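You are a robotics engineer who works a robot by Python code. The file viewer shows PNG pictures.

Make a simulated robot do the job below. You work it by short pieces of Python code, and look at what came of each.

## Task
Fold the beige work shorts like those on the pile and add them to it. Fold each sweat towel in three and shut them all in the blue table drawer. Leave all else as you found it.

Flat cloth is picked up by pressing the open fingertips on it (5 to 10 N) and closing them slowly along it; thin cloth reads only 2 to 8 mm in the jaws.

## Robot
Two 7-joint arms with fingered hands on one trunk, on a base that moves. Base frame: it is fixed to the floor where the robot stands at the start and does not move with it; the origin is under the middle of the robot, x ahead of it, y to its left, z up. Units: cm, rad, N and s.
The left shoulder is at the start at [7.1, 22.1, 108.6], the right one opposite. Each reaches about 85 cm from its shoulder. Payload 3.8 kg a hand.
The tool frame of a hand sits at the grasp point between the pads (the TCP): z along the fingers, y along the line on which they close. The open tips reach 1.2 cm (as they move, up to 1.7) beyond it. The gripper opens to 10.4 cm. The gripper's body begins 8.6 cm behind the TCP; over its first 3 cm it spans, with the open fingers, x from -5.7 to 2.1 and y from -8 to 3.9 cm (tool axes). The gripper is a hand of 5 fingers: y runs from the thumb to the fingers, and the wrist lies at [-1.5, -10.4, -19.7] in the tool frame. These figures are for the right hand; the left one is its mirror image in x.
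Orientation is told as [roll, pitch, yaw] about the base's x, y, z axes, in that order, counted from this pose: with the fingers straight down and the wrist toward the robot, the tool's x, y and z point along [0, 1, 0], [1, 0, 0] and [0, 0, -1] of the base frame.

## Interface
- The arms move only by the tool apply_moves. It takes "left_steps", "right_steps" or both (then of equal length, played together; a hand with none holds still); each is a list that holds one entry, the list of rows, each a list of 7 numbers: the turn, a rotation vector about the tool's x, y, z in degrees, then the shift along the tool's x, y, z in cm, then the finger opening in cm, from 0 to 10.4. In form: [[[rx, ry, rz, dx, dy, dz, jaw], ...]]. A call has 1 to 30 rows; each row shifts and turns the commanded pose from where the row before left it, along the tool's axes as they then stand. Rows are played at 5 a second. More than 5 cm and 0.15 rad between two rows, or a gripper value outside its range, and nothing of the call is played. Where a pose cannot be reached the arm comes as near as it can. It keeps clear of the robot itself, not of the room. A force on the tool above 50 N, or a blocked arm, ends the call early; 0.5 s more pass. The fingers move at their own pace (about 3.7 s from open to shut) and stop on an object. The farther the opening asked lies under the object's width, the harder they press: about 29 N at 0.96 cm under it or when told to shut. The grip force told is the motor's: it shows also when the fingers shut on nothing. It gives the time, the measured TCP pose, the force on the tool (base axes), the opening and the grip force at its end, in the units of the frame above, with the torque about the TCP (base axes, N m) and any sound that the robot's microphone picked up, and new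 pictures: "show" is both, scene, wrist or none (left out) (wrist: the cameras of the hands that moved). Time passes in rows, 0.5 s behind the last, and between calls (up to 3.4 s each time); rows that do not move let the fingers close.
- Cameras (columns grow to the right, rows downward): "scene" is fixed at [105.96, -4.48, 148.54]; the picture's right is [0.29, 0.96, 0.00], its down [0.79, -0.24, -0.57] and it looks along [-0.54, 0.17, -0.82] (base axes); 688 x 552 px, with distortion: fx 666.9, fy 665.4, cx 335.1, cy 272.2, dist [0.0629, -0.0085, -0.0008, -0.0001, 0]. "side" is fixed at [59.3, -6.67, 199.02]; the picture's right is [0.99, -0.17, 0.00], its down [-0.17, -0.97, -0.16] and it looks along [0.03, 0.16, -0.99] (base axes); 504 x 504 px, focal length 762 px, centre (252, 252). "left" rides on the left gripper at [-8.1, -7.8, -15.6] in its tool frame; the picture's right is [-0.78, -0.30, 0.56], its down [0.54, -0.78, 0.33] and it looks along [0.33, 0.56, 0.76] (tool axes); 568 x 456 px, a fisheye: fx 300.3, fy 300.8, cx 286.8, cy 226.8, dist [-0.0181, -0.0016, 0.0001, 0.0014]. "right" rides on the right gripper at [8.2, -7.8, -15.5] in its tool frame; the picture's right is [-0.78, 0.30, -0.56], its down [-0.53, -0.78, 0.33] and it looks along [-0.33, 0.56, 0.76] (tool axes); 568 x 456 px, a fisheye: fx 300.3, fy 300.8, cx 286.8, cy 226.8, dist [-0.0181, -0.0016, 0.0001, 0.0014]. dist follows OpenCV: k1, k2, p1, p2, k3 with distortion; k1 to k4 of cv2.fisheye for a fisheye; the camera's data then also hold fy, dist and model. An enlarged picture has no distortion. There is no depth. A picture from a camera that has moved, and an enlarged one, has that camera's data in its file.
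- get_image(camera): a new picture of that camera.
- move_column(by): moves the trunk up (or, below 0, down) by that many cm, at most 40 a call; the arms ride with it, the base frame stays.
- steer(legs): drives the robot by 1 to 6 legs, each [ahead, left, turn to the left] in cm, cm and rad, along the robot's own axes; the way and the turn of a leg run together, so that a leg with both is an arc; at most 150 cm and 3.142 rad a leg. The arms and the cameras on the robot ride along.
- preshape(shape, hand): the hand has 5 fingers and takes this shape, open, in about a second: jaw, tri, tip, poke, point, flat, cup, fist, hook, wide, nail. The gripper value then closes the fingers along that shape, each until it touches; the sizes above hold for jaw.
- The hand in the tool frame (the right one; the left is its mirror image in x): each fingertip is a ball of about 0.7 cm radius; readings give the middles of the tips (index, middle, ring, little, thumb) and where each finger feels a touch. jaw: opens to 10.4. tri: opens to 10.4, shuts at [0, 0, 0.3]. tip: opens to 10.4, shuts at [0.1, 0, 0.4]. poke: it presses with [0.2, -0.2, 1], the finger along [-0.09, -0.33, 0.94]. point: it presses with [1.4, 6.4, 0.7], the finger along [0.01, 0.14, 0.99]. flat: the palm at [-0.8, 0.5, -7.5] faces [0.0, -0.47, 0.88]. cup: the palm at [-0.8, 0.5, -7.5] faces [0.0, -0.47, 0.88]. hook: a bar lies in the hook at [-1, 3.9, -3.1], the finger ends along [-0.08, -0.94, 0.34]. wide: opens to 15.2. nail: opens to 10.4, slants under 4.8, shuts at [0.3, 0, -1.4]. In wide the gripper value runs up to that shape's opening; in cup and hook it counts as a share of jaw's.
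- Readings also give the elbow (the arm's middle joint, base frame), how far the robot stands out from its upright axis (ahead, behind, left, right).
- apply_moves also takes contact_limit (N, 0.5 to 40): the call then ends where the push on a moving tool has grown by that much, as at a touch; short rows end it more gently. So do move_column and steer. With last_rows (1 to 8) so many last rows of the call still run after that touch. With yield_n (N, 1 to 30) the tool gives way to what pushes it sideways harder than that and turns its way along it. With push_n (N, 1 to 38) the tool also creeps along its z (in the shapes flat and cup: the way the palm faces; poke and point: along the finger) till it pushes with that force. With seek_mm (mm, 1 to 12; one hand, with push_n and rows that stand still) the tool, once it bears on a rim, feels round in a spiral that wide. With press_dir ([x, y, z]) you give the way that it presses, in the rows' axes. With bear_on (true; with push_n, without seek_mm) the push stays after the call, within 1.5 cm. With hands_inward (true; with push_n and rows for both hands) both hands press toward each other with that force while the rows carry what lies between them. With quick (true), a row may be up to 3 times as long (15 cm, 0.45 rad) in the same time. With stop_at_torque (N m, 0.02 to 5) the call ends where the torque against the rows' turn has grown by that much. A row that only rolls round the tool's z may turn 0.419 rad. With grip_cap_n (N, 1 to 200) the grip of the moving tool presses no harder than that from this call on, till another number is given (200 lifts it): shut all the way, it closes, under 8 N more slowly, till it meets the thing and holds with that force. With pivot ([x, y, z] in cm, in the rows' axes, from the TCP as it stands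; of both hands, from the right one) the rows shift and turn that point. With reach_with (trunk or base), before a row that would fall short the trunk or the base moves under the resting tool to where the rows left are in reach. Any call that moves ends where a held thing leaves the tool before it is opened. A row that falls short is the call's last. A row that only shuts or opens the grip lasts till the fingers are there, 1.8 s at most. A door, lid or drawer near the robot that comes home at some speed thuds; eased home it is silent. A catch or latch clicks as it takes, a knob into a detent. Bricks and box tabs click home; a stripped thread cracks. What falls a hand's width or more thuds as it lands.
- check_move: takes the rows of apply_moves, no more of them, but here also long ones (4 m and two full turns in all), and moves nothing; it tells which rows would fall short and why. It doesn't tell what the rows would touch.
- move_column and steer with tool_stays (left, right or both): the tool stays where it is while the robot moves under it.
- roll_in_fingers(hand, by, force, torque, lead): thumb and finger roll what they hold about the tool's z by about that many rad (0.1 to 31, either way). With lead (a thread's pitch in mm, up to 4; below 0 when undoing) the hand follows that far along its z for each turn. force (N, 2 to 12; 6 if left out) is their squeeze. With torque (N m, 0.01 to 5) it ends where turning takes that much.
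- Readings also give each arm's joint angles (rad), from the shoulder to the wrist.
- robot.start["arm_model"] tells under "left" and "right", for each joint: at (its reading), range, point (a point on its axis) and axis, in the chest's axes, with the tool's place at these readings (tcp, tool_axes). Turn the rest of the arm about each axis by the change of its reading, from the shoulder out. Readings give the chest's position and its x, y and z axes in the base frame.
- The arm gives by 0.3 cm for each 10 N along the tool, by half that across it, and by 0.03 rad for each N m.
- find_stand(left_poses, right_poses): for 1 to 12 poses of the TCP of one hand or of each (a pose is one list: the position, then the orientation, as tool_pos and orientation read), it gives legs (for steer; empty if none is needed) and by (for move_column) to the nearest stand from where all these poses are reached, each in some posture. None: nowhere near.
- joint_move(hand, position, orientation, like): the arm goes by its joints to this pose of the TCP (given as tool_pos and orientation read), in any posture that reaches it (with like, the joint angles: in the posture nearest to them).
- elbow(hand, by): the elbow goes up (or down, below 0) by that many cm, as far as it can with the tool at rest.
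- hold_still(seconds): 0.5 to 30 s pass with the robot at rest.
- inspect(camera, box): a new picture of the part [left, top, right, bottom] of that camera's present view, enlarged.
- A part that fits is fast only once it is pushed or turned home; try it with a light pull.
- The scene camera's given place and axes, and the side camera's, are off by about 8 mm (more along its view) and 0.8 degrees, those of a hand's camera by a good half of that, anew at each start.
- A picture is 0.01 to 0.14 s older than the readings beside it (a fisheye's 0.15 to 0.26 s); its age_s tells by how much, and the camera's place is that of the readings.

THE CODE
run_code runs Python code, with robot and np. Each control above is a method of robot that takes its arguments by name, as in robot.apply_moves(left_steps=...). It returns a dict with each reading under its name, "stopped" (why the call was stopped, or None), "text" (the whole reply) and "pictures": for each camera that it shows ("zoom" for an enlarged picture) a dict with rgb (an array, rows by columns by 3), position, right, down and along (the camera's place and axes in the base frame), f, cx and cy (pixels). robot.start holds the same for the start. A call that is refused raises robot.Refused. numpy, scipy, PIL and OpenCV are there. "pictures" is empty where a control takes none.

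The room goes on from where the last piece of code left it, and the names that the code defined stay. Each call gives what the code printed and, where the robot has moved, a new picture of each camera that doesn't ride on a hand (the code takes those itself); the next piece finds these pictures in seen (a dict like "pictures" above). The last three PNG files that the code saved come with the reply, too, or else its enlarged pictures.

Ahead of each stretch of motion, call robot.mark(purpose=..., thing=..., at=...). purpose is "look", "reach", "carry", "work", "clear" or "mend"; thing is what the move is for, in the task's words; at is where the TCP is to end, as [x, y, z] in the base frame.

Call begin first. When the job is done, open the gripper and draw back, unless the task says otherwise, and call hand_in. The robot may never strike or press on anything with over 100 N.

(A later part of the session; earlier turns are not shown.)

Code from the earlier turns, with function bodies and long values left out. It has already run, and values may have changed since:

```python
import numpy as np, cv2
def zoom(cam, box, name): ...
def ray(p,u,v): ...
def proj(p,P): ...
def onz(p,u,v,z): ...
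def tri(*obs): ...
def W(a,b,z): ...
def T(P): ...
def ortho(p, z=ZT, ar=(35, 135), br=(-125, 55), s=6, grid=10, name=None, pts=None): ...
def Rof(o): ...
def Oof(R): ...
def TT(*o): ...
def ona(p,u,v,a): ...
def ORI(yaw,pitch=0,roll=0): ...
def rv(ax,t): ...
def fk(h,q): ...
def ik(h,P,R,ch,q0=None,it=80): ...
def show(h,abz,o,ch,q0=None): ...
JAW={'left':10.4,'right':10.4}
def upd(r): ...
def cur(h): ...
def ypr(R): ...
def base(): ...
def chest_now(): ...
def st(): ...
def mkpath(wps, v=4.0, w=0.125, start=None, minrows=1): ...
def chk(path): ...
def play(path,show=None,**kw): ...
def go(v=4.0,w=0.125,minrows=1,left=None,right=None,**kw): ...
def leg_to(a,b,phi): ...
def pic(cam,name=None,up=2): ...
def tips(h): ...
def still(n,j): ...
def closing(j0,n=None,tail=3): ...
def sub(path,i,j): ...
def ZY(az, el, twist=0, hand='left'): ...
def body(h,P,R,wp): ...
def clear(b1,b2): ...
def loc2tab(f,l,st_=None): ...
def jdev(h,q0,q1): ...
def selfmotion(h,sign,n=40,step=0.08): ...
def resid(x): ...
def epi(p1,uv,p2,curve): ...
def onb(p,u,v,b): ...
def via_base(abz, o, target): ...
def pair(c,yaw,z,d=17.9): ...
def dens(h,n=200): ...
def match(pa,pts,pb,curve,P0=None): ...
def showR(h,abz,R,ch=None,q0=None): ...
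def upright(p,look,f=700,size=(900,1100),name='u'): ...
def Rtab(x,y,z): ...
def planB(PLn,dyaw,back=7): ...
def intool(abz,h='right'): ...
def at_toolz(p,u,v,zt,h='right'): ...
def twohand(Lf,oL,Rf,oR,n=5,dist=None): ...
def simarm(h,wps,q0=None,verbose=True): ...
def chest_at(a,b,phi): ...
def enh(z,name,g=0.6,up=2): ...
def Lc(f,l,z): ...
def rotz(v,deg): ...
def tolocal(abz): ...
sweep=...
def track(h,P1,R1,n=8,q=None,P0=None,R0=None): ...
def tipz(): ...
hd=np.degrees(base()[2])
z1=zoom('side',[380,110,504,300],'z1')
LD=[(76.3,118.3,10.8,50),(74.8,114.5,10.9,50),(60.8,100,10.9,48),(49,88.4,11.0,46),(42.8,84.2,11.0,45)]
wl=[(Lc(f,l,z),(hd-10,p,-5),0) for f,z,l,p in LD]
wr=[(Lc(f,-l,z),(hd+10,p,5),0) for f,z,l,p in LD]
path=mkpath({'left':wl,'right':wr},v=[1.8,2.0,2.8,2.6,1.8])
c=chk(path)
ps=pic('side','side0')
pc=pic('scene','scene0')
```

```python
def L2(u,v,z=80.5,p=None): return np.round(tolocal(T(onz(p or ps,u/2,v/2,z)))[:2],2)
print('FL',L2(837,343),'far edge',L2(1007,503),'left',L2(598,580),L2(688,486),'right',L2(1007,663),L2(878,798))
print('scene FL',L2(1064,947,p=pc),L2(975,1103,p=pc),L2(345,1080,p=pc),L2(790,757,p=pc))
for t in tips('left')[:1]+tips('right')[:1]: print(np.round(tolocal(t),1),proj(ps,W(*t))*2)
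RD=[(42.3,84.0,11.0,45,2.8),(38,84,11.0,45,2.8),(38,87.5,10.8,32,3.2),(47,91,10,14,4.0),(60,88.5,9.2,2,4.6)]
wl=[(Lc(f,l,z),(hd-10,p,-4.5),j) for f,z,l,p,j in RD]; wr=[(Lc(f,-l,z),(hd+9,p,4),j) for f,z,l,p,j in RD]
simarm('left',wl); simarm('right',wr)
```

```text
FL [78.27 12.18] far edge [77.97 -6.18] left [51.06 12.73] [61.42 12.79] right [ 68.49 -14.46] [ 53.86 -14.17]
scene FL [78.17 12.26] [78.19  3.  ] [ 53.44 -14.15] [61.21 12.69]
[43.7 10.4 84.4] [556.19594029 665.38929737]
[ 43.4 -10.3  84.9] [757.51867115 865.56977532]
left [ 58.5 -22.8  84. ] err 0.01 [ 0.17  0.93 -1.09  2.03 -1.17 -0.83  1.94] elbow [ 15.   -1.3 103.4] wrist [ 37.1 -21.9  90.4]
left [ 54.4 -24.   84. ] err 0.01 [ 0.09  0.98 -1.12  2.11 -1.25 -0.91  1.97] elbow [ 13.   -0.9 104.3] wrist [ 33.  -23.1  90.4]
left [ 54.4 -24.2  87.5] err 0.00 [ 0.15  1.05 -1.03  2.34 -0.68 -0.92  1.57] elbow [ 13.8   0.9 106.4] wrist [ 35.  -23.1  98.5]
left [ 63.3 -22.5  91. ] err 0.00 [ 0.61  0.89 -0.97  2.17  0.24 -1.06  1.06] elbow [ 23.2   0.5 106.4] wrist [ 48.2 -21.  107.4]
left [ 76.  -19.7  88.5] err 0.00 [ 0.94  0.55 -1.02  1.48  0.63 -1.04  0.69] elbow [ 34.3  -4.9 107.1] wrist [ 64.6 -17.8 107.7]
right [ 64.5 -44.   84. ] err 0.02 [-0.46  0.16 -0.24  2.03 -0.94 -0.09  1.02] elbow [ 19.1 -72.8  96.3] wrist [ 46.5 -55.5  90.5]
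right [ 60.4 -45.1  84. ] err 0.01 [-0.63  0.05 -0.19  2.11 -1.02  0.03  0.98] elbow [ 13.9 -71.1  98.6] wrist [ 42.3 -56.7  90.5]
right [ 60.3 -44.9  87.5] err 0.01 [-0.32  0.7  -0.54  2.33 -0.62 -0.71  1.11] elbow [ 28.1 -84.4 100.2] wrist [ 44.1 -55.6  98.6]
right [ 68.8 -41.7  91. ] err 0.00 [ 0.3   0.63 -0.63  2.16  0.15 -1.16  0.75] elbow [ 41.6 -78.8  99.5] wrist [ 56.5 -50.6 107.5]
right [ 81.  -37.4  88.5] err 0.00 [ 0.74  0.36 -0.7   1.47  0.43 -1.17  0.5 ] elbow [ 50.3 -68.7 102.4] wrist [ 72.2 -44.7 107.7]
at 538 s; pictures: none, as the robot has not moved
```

```python
RD=[(42.4,84.0,11.0,-11.0,44,2.8),(38.2,84.2,11.0,-11.0,39,2.8),(38.6,87.7,10.8,-10.8,29,3.2),(48,91,9.6,-10.4,13,4.0),(61,88,8.7,-9.9,2,4.6),(66.0,83.2,8.5,-9.9,0,4.6)]
wl=[(Lc(f,l1,z),(hd-10,p,-4.2),j) for f,z,l1,l2,p,j in RD]; wr=[(Lc(f,l2,z),(hd+10-3*i/5,p,5-2*i/5),j) for i,(f,z,l1,l2,p,j) in enumerate(RD)]
simarm('right',wr)
path=mkpath({'left':wl,'right':wr},v=[0.11,1.5,2.0,3.0,3.5,2.2]); c=chk(path); print(c[0],c[1][:60])
print(path['right'][0][:10].round(2))
```

```text
right [ 64.6 -43.9  84. ] err 0.01 [-0.43  0.25 -0.28  2.03 -0.88 -0.13  1.04] elbow [ 20.7 -74.9  96.4] wrist [ 47.  -56.   90.8]
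right [ 60.6 -45.1  84.2] err 0.00 [-0.53  0.35 -0.33  2.17 -0.84 -0.28  1.03] elbow [ 19.2 -78.2  98.3] wrist [ 43.4 -56.6  92.8]
right [ 60.9 -44.8  87.7] err 0.01 [-0.3   0.65 -0.5   2.34 -0.46 -0.75  0.95] elbow [ 28.  -83.3  99.4] wrist [ 45.2 -55.2  99.8]
right [ 69.8 -41.8  91. ] err 0.02 [ 0.3   0.58 -0.59  2.13  0.17 -1.19  0.69] elbow [ 41.4 -77.5  98.7] wrist [ 57.7 -50.3 107.7]
right [ 82.2 -37.8  88. ] err 0.00 [ 0.73  0.32 -0.65  1.42  0.38 -1.16  0.47] elbow [ 50.1 -67.7 102. ] wrist [ 73.1 -44.6 107.2]
right [ 87.  -36.4  83.2] err 0.01 [ 0.87  0.17 -0.67  0.98  0.41 -0.97  0.37] elbow [ 52.2 -62.7 104.4] wrist [ 78.4 -42.8 102.8]
21 every row is in reach
left fingertips at the last pose, as n
[[ 0.02 -0.03 -0.   -0.01 -0.11  0.1   0.49]
 [ 0.07 -0.05  0.01 -0.   -0.09  0.07  0.98]
 [ 0.12 -0.07  0.03  0.01 -0.07  0.04  1.47]
 [ 0.17 -0.09  0.04  0.02 -0.06  0.01  1.95]
 [ 0.22 -0.11  0.05  0.02 -0.05 -0.01  2.44]
 [ 0.32 -0.13  0.07  0.05 -0.12 -0.11  2.8 ]
 [ 1.18 -0.22  0.22  0.39 -1.14 -1.12  2.8 ]
 [ 2.08 -0.31  0.36  0.45 -1.37 -1.34  2.8 ]
 [ 3.09 -0.38  0.47  0.14 -0.05 -0.62  2.89]
 [ 6.03 -0.44  0.76  0.21  1.62 -1.7   3.11]]
at 538 s; pictures: scene, side
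```

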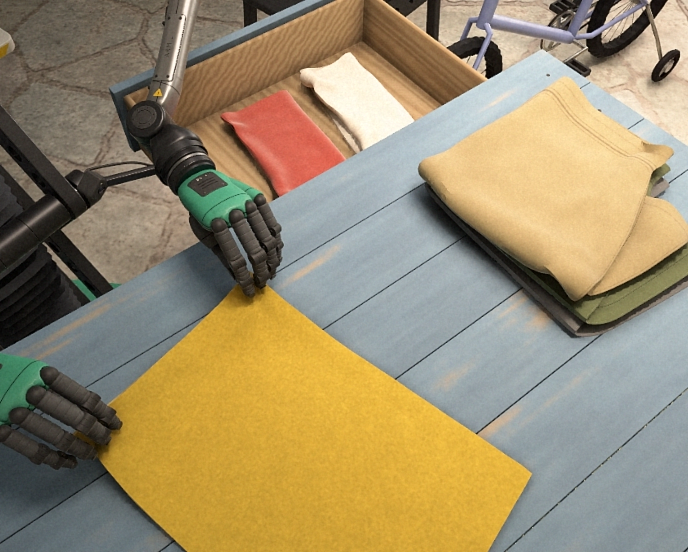

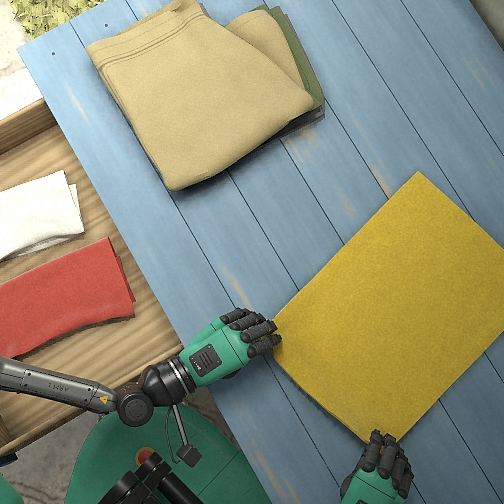

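```python
robot.mark(purpose='clear',thing='yellow sweat towel, near corners',at=list(W(*Lc(38.6,-10.8,87.7))))
r=play(sub(path,0,10)); st()
```

```text
t 540.2 stopped None base [ 20.83 -44.95   0.28] chest [ 19.76 -45.53 123.04] travel [-30.2, 15.4]
  left [ 54.93 -24.02  86.85] [ 6.  31.3 -4.3] gap 3.21 gf 0.0 F [ 1.16 -0.32 -0.5 ] elb [ 15.   1. 107.] q [ 0.21  1.05 -1.09  2.31 -0.66 -0.93  1.58]
  right [ 60.76 -44.88  86.92] [24.5 31.4  4.3] gap 3.08 gf 0.1 F [ 1.01 -0.16 -0.2 ] elb [ 26. -82.  99.] q [-0.38  0.58 -0.46  2.31 -0.55 -0.65  0.96]
at 540 s; pictures: scene, side
```

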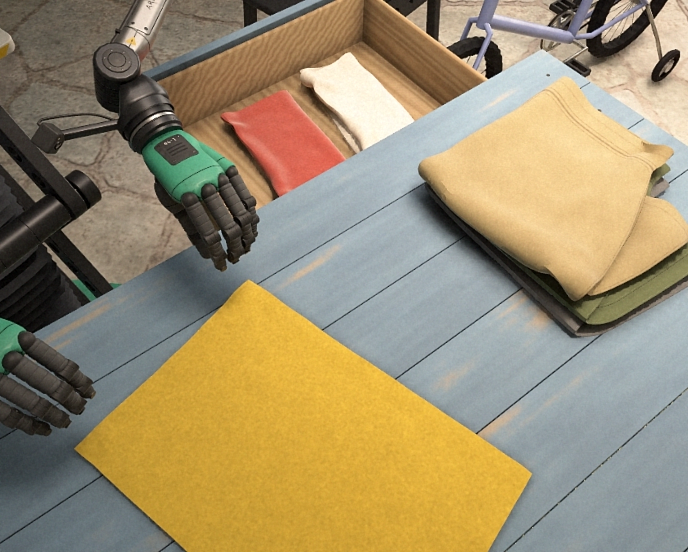

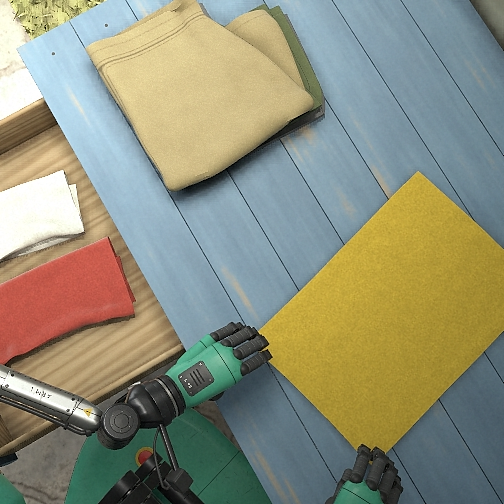

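```python
pc=pic('scene'); print('near corners',L2(248*2,280*2,p=pc),L2(75*2,449*2,p=pc),'far',L2(532*2,473*2,p=pc))
robot.mark(purpose='reach',thing='yellow sweat towel, far third line',at=list(W(*Lc(66,-9.9,81.5))))
n=len(path['right'][0])
r=play(sub(path,10,n)); st()
ps=pic('side','side0')
for h in('left','right'):
    print(h,[np.round(tolocal(t),2).tolist() for t in tips(h)])
```

```text
near corners [39.39 12.94] [ 38.97 -13.68] far [78.14 12.31]
t 542.9 stopped None base [ 20.83 -44.95   0.28] chest [ 19.77 -45.51 123.07] travel [-30.2, 15.4]
  left [ 82.02 -18.69  83.22] [ 6.1 -0.  -4.2] gap 4.51 gf 0.0 F [ 0.94 -0.35 -0.2 ] elb [ 39. -11. 108.] q [ 1.02  0.3  -1.04  0.97  0.7  -0.86  0.48]
  right [ 87.01 -36.46  83.19] [22.8 -0.3  2.8] gap 4.48 gf 0.0 F [ 0.73 -0.06  0.  ] elb [ 52. -62. 104.] q [ 0.85  0.13 -0.58  0.98  0.35 -0.99  0.32]
left [[68.89, 7.45, 82.86], [69.17, 9.04, 82.72], [69.56, 10.73, 82.99], [69.84, 12.33, 84.08], [63.04, 8.98, 82.79]]
right [[68.89, -8.89, 82.76], [69.13, -10.62, 82.75], [69.4, -12.33, 83.04], [69.63, -13.77, 84.14], [63.01, -10.26, 82.93]]
at 543 s; pictures: scene, side, side0.png
```

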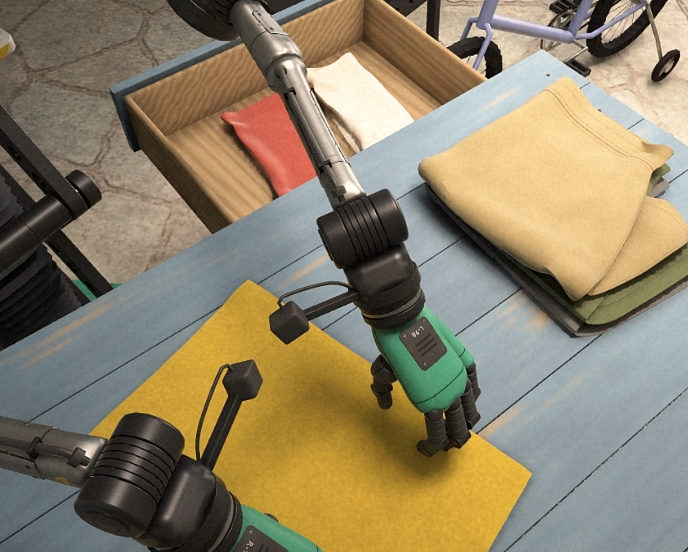

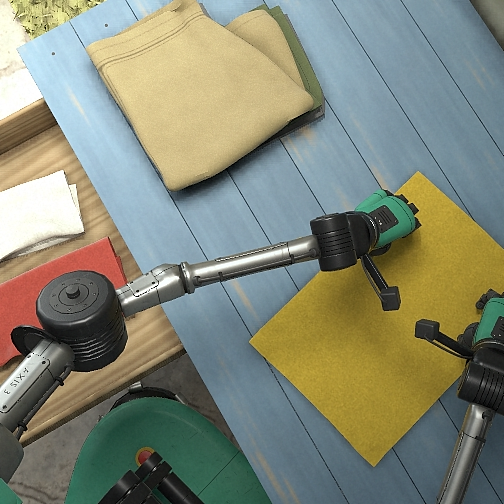

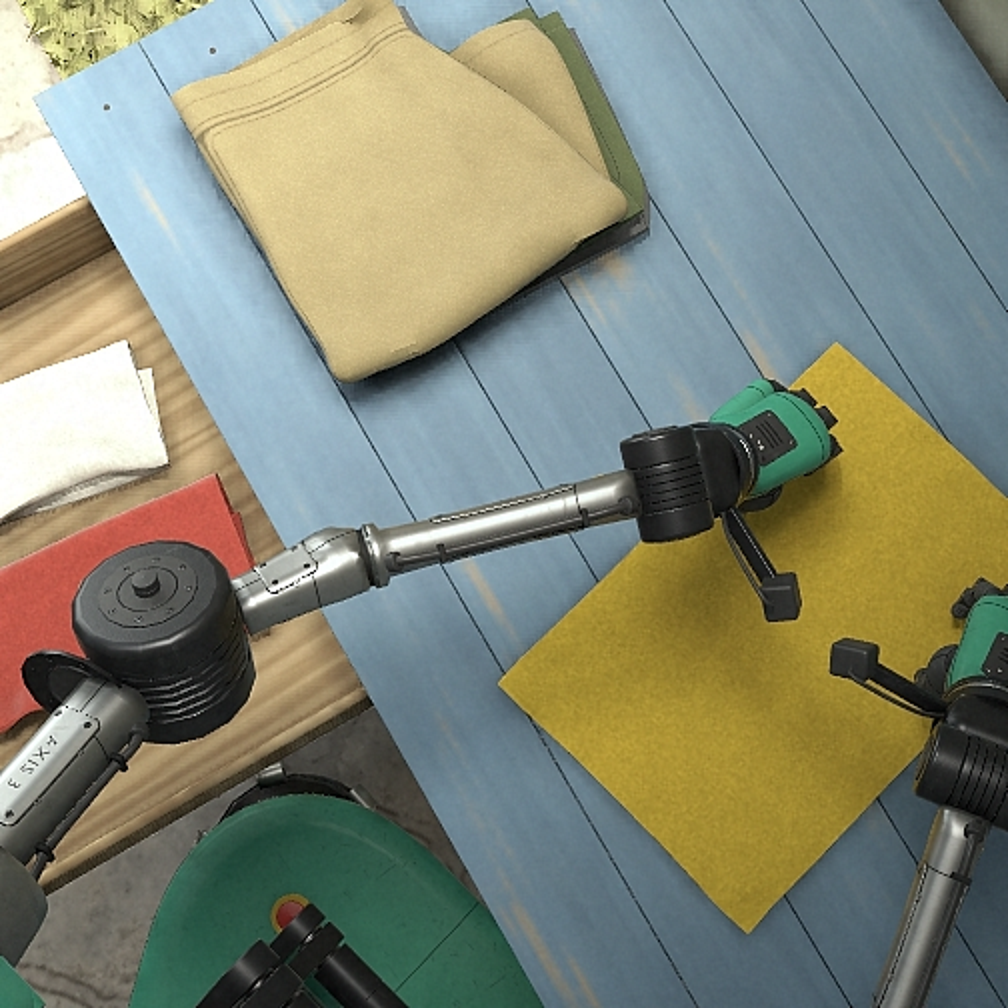

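```python
robot.mark(purpose='work',thing='yellow sweat towel, pinch a pleat',at=list(W(*Lc(64.2,-10.1,81.5))))
rows=[[0,0,0,0,0,0.55,4.6],[0,0,0,0,0,0.45,4.6]]+sweep(4.6)
r=upd(robot.apply_moves(left_steps=[rows],right_steps=[rows],push_n=7,grip_cap_n=16)); JAW['left']=JAW['right']=0; st()
z1=zoom('left',[225,215,375,365],'z1'); enh(z1,'z1',0.8,2)
z2=zoom('right',[190,215,340,365],'z2'); enh(z2,'z2',0.8,2)
for h in('left','right'):
    print(h,[np.round(tolocal(t),2).tolist() for t in tips(h)])
```

```text
t 548.0 stopped None base [ 20.83 -44.95   0.28] chest [ 19.58 -45.59 123.08] travel [-30.2, 15.4]
  left [ 80.36 -19.17  81.35] [ 6.   0.8 -4.3] gap 1.27 gf 16.3 F [ 3.48 -1.82  6.8 ] elb [ 38. -10. 106.] q [ 0.96  0.33 -1.04  1.04  0.64 -0.84  0.53]
  right [ 85.42 -36.92  81.48] [22.8  0.6  2.9] gap 1.11 gf 15.6 F [1.34 1.32 8.2 ] elb [ 50. -63. 102.] q [ 0.77  0.16 -0.59  1.05  0.32 -0.97  0.35]
left [[65.45, 7.71, 80.97], [65.8, 9.29, 80.92], [65.88, 11.09, 81.2], [66.22, 12.53, 82.25], [63.85, 8.38, 81.35]]
right [[65.39, -9.17, 81.14], [65.8, -10.88, 81.11], [65.6, -12.64, 81.37], [65.93, -14.08, 82.46], [63.85, -9.78, 81.45]]
at 548 s; pictures: scene, side, z1.png, z2.png
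```

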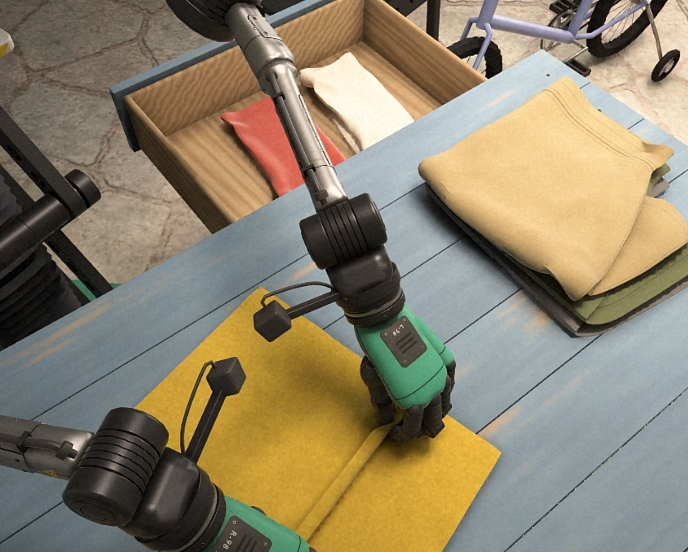

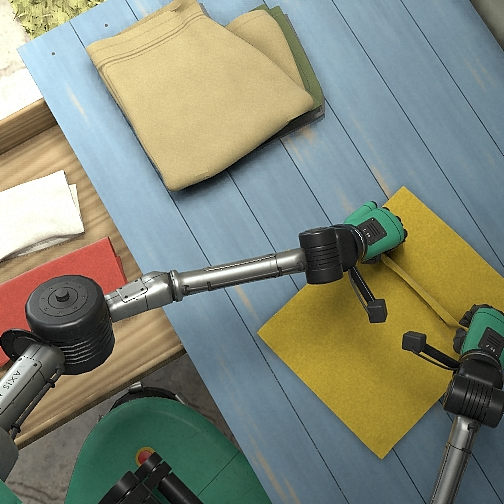

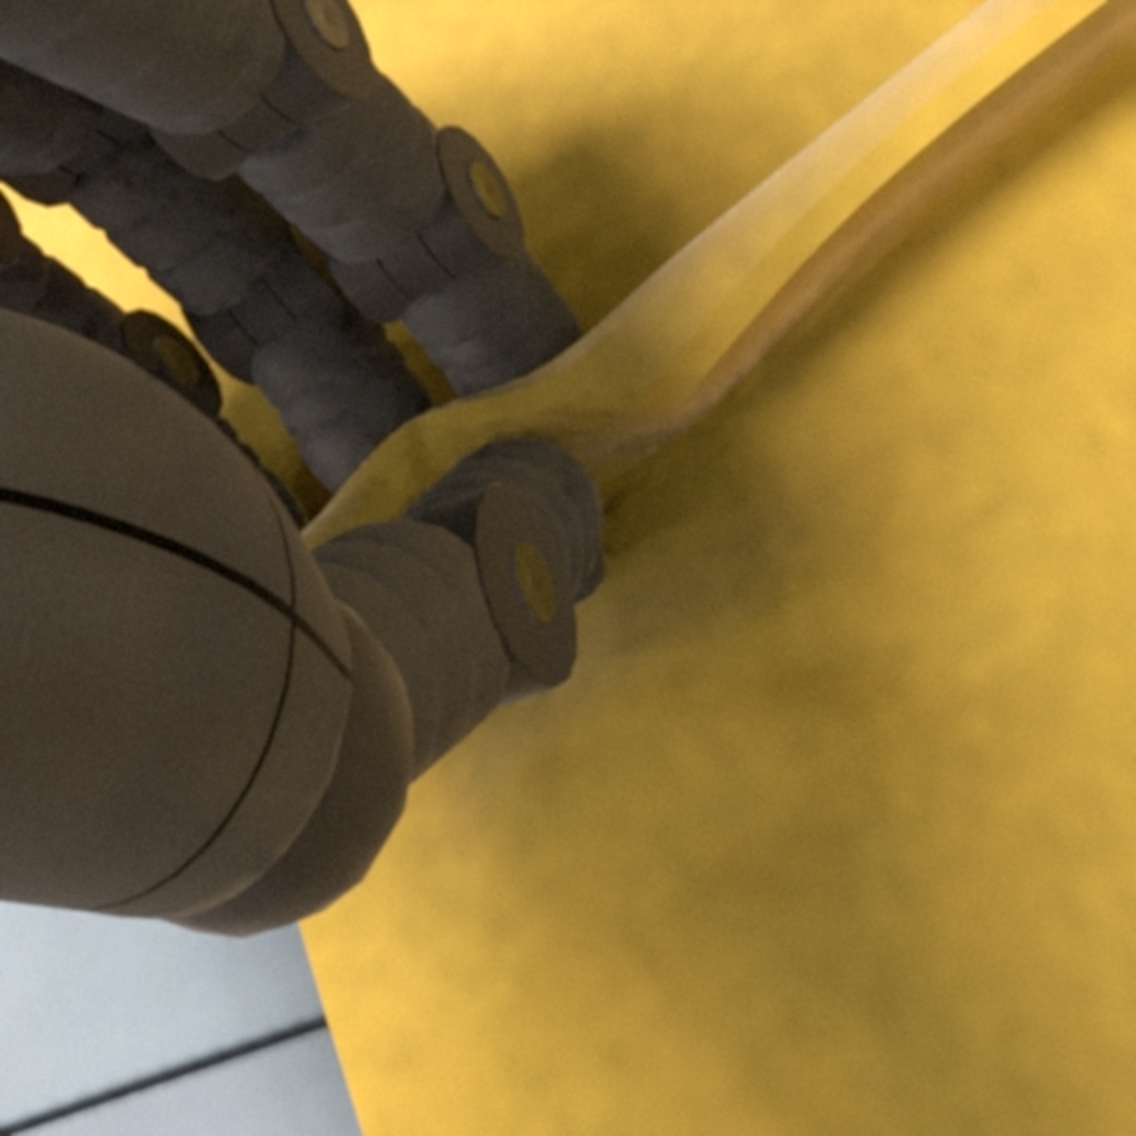

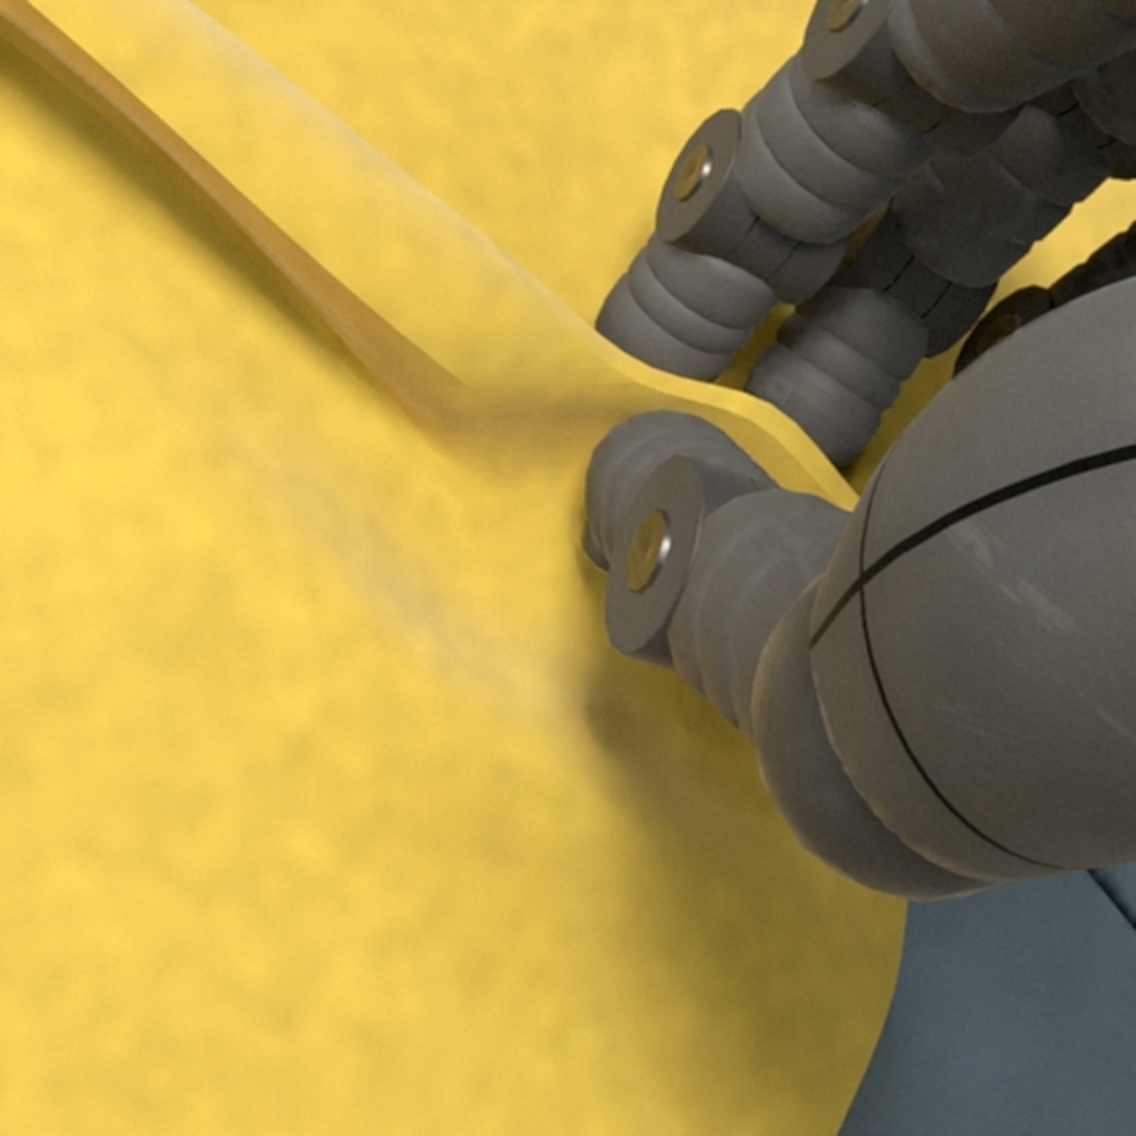

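```python
pl=pic('left'); pr=pic('right')
uv=proj(pl,cur('right')[0]); print(uv); u0=int(np.clip(uv[0]-35,0,497)); v0=int(np.clip(uv[1]-35,0,385))
z1=zoom('left',[u0,v0,u0+70,v0+70],'z1'); z1u=upright(z1,T(cur('right')[0]),f=2600,size=(800,700),name='z1')
uv=proj(pr,cur('left')[0]); print(uv); u0=int(np.clip(uv[0]-35,0,497)); v0=int(np.clip(uv[1]-35,0,385))
z2=zoom('right',[u0,v0,u0+70,v0+70],'z2'); z2u=upright(z2,T(cur('left')[0]),f=2600,size=(800,700),name='z2')
z3=zoom('side',[370,230,504,364],'z3'); enh(z3,'z3',0.9,2)
```

```text
[492.30894285 105.20159296]
[ 71.52070762 108.72435951]
at 548 s; pictures: z1.png, z2.png, z3.png
```

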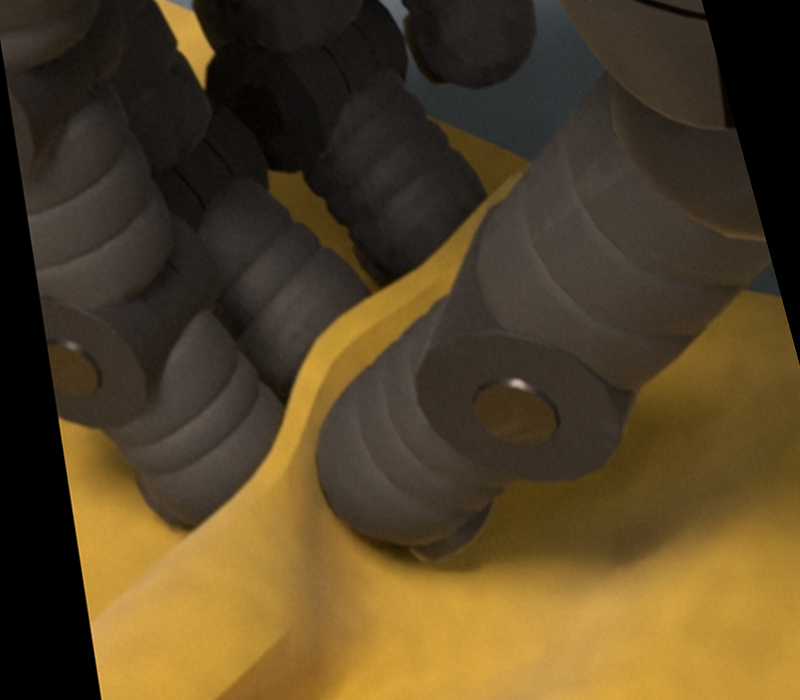

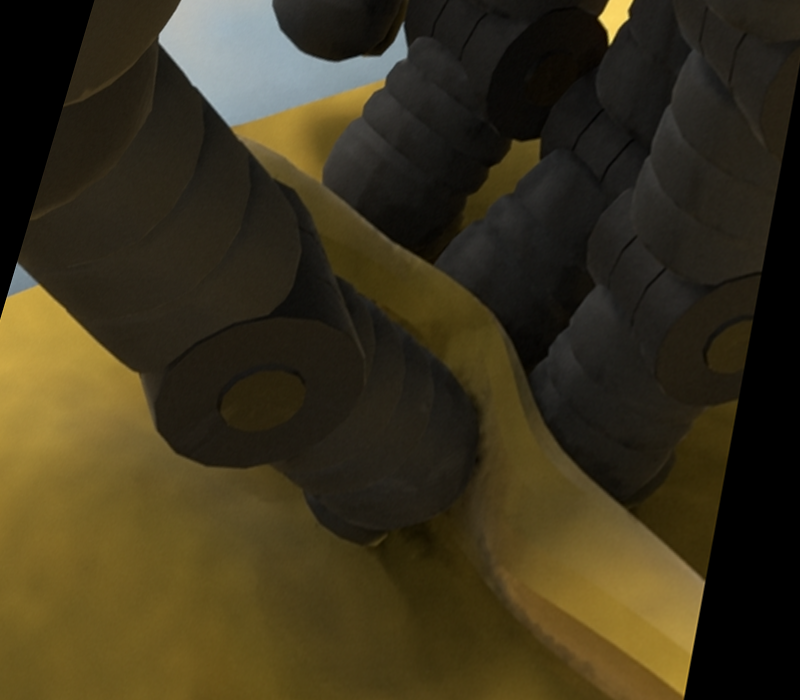

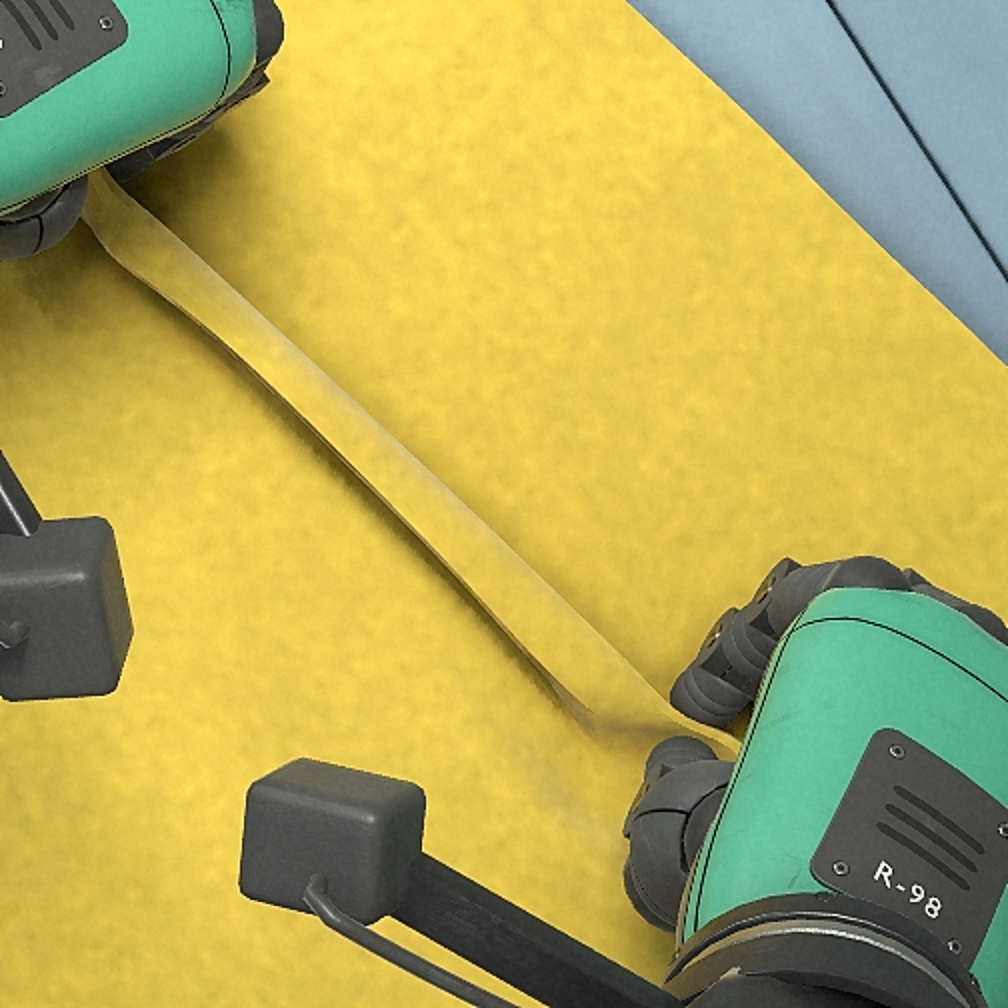

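```python
robot.mark(purpose='carry',thing='yellow sweat towel',at=list(W(*Lc(63.5,-9.9,85.5))))
lL=tolocal(T(cur('left')[0])); lR=tolocal(T(cur('right')[0])); print(lL,lR)
path=mkpath({'left':[(Lc(lL[0]-0.5,lL[1],85.4),None,0)],'right':[(Lc(lR[0]-0.5,lR[1],85.5),None,0)]},v=0.9)
r=play(path); st()
pl=pic('left'); pr=pic('right')
z0=zoom('right',[190,215,340,365],'z0'); enh(z0,'z0',0.8,2)
uv=proj(pl,cur('right')[0]); u0=int(np.clip(uv[0]-35,0,497)); v0=int(np.clip(uv[1]-35,0,385))
z1=zoom('left',[u0,v0,u0+70,v0+70],'z1'); z1u=upright(z1,T(cur('right')[0]),f=2600,size=(800,700),name='z1')
uv=proj(pr,cur('left')[0]); u0=int(np.clip(uv[0]-35,0,497)); v0=int(np.clip(uv[1]-35,0,385))
z2=zoom('right',[u0,v0,u0+70,v0+70],'z2'); z2u=upright(z2,T(cur('left')[0]),f=2600,size=(800,700),name='z2')
for h in('left','right'):
    print(h,[np.round(tolocal(t),2).tolist() for t in tips(h)])
```

```text
[64.31  8.52 81.35] [64.32 -9.94 81.48]
t 549.5 stopped None base [ 20.82 -44.94   0.28] chest [ 19.69 -45.54 123.12] travel [-30.2, 15.4]
  left [ 79.74 -19.26  84.82] [ 6.1  0.2 -4.1] gap 1.08 gf 15.8 F [ 1.28 -2.6  -0.9 ] elb [ 37.  -9. 107.] q [ 0.97  0.39 -1.02  1.17  0.65 -0.95  0.56]
  right [ 84.84 -37.24  84.9 ] [22.7 -0.1  2.8] gap 0.78 gf 16.1 F [-0.09  2.06  0.  ] elb [ 51. -64. 103.] q [ 0.78  0.21 -0.6   1.18  0.35 -1.09  0.38]
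left [[64.84, 7.78, 84.43], [65.1, 9.45, 84.45], [65.07, 11.18, 84.58], [65.49, 12.63, 85.69], [63.25, 8.44, 84.82]]
right [[64.86, -9.53, 84.5], [64.87, -11.11, 84.52], [64.68, -12.78, 84.7], [65.08, -14.18, 85.89], [63.33, -10.02, 84.74]]
at 549 s; pictures: scene, side, z0.png, z1.png, z2.png
```

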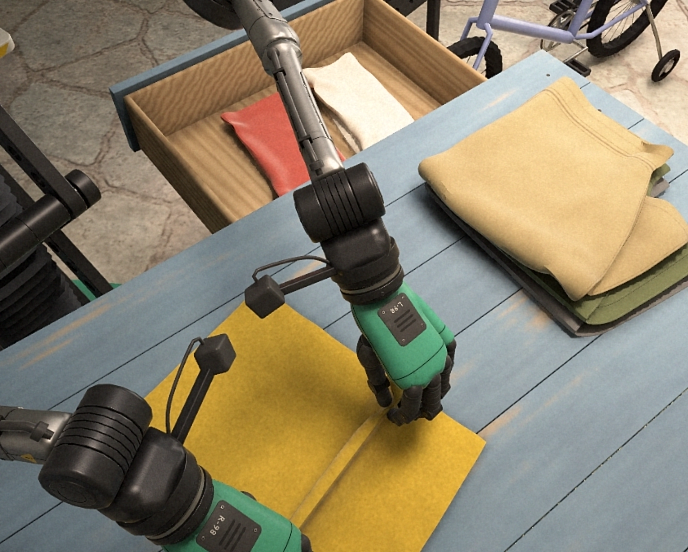

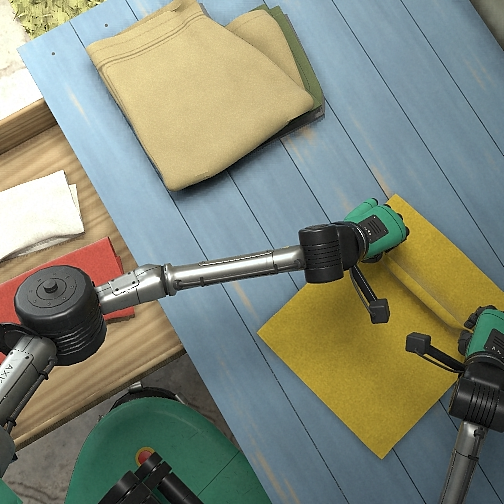

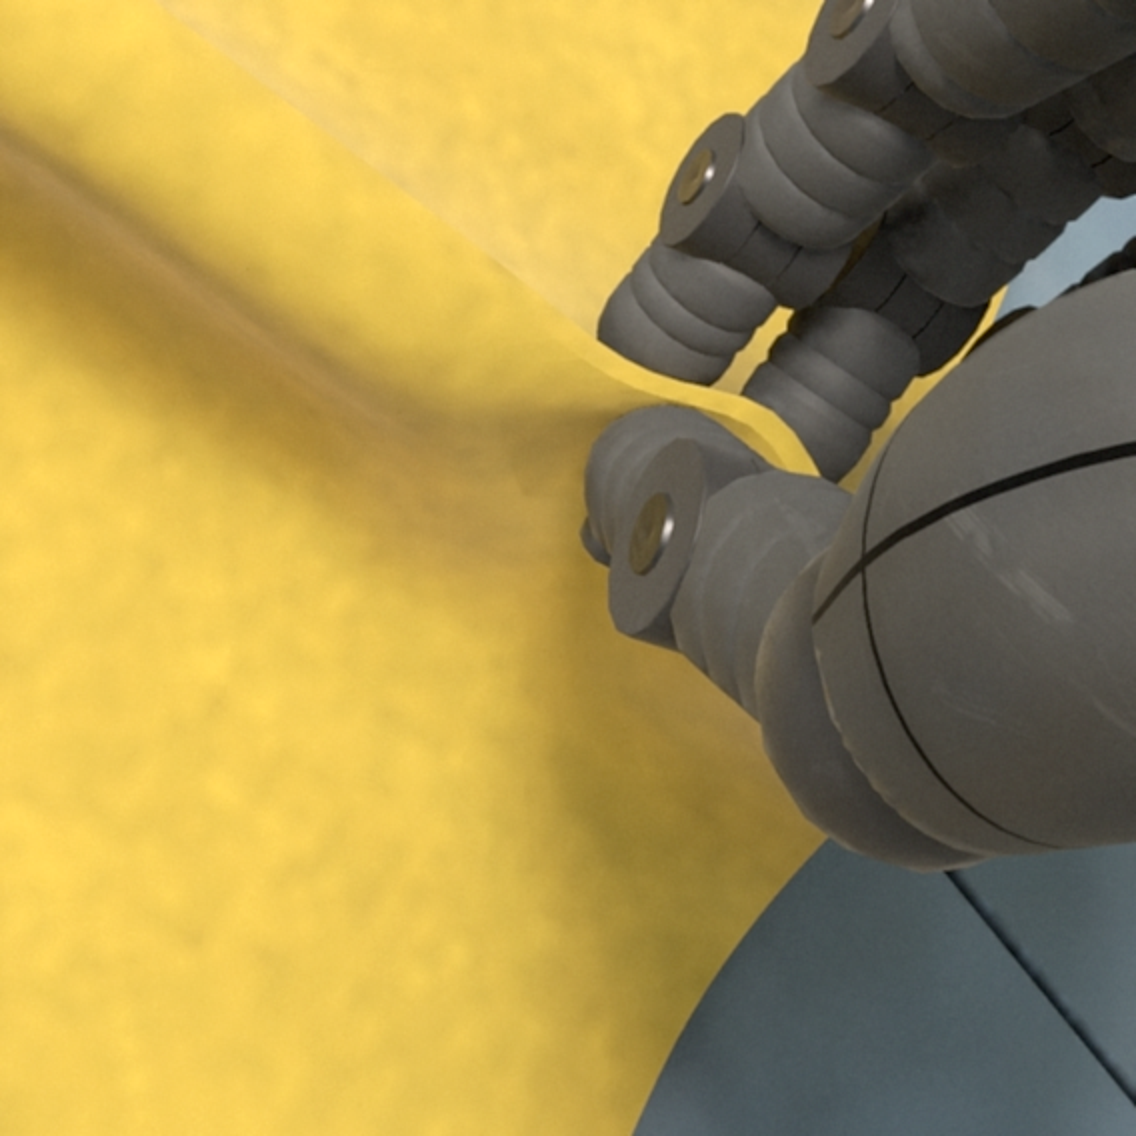

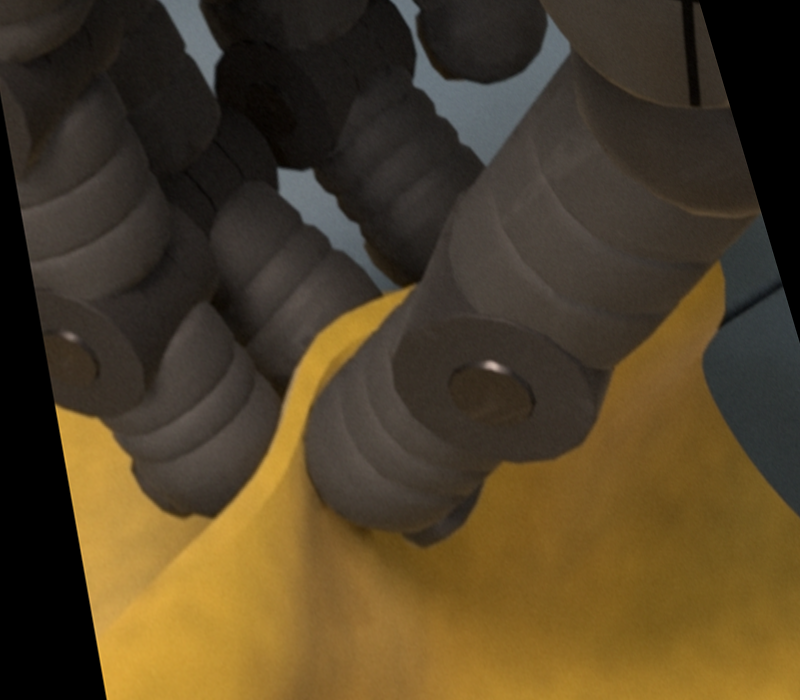

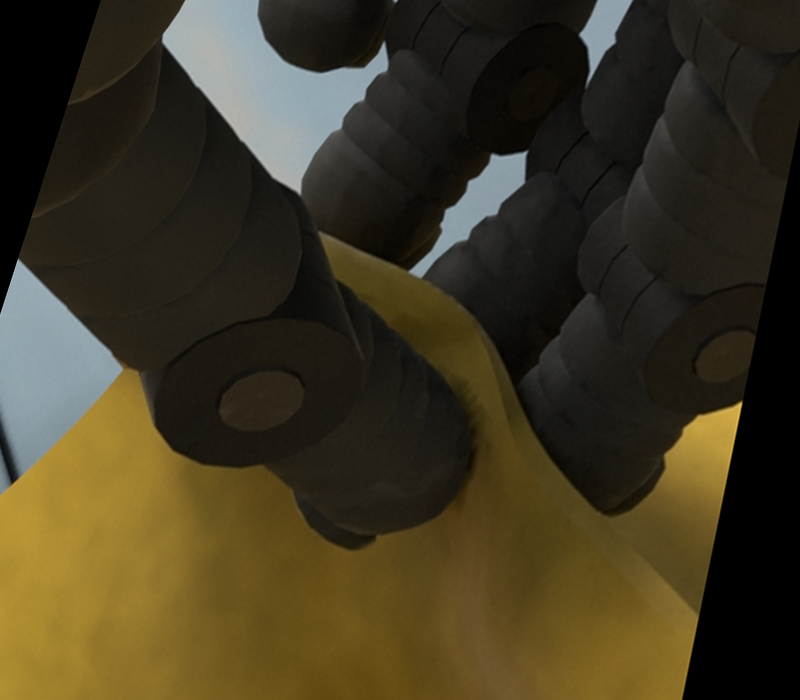

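```python
ps=pic('side'); pc=pic('scene')
print('at pinch (before lift): FL',L2(806,372),'far edge',L2(1007,557),'NL',L2(516,662),'NR',L2(769,918))
print('now: FL',L2(788,388),'far edge',L2(1007,603),'NL',L2(516,662),'NR',L2(769,918))
z3=zoom('side',[370,180,504,364],'z3'); enh(z3,'z3',0.9,2)
r=upd(robot.hold_still(seconds=1.0)); st()
z0=zoom('right',[230,245,310,325],'z0'); enh(z0,'z0',0.8,2)
z1=zoom('left',[260,245,340,325],'z1'); enh(z1,'z1',0.7,2)
```

```text
at pinch (before lift): FL [74.78 12.35] far edge [74.73 -9.01] NL [41.99 12.88] NR [ 41.49 -14.22]
now: FL [72.8  12.49] far edge [ 72.01 -11.39] NL [41.99 12.88] NR [ 41.49 -14.22]
t 550.5 stopped None base [ 20.83 -44.95   0.28] chest [ 19.71 -45.53 123.12] travel [-30.2, 15.4]
  left [ 79.76 -19.23  84.79] [ 6.1  0.2 -4.1] gap 1.08 gf 16.4 F [ 1.03 -2.41 -0.8 ] elb [ 37.  -9. 107.] q [ 0.97  0.39 -1.02  1.17  0.65 -0.94  0.56]
  right [ 84.85 -37.21  84.88] [22.7 -0.1  2.8] gap 0.78 gf 15.7 F [ 0.04  2.12 -0.1 ] elb [ 51. -64. 103.] q [ 0.78  0.21 -0.6   1.18  0.35 -1.09  0.38]
at 550 s; pictures: scene, side, z3.png, z0.png, z1.png
```

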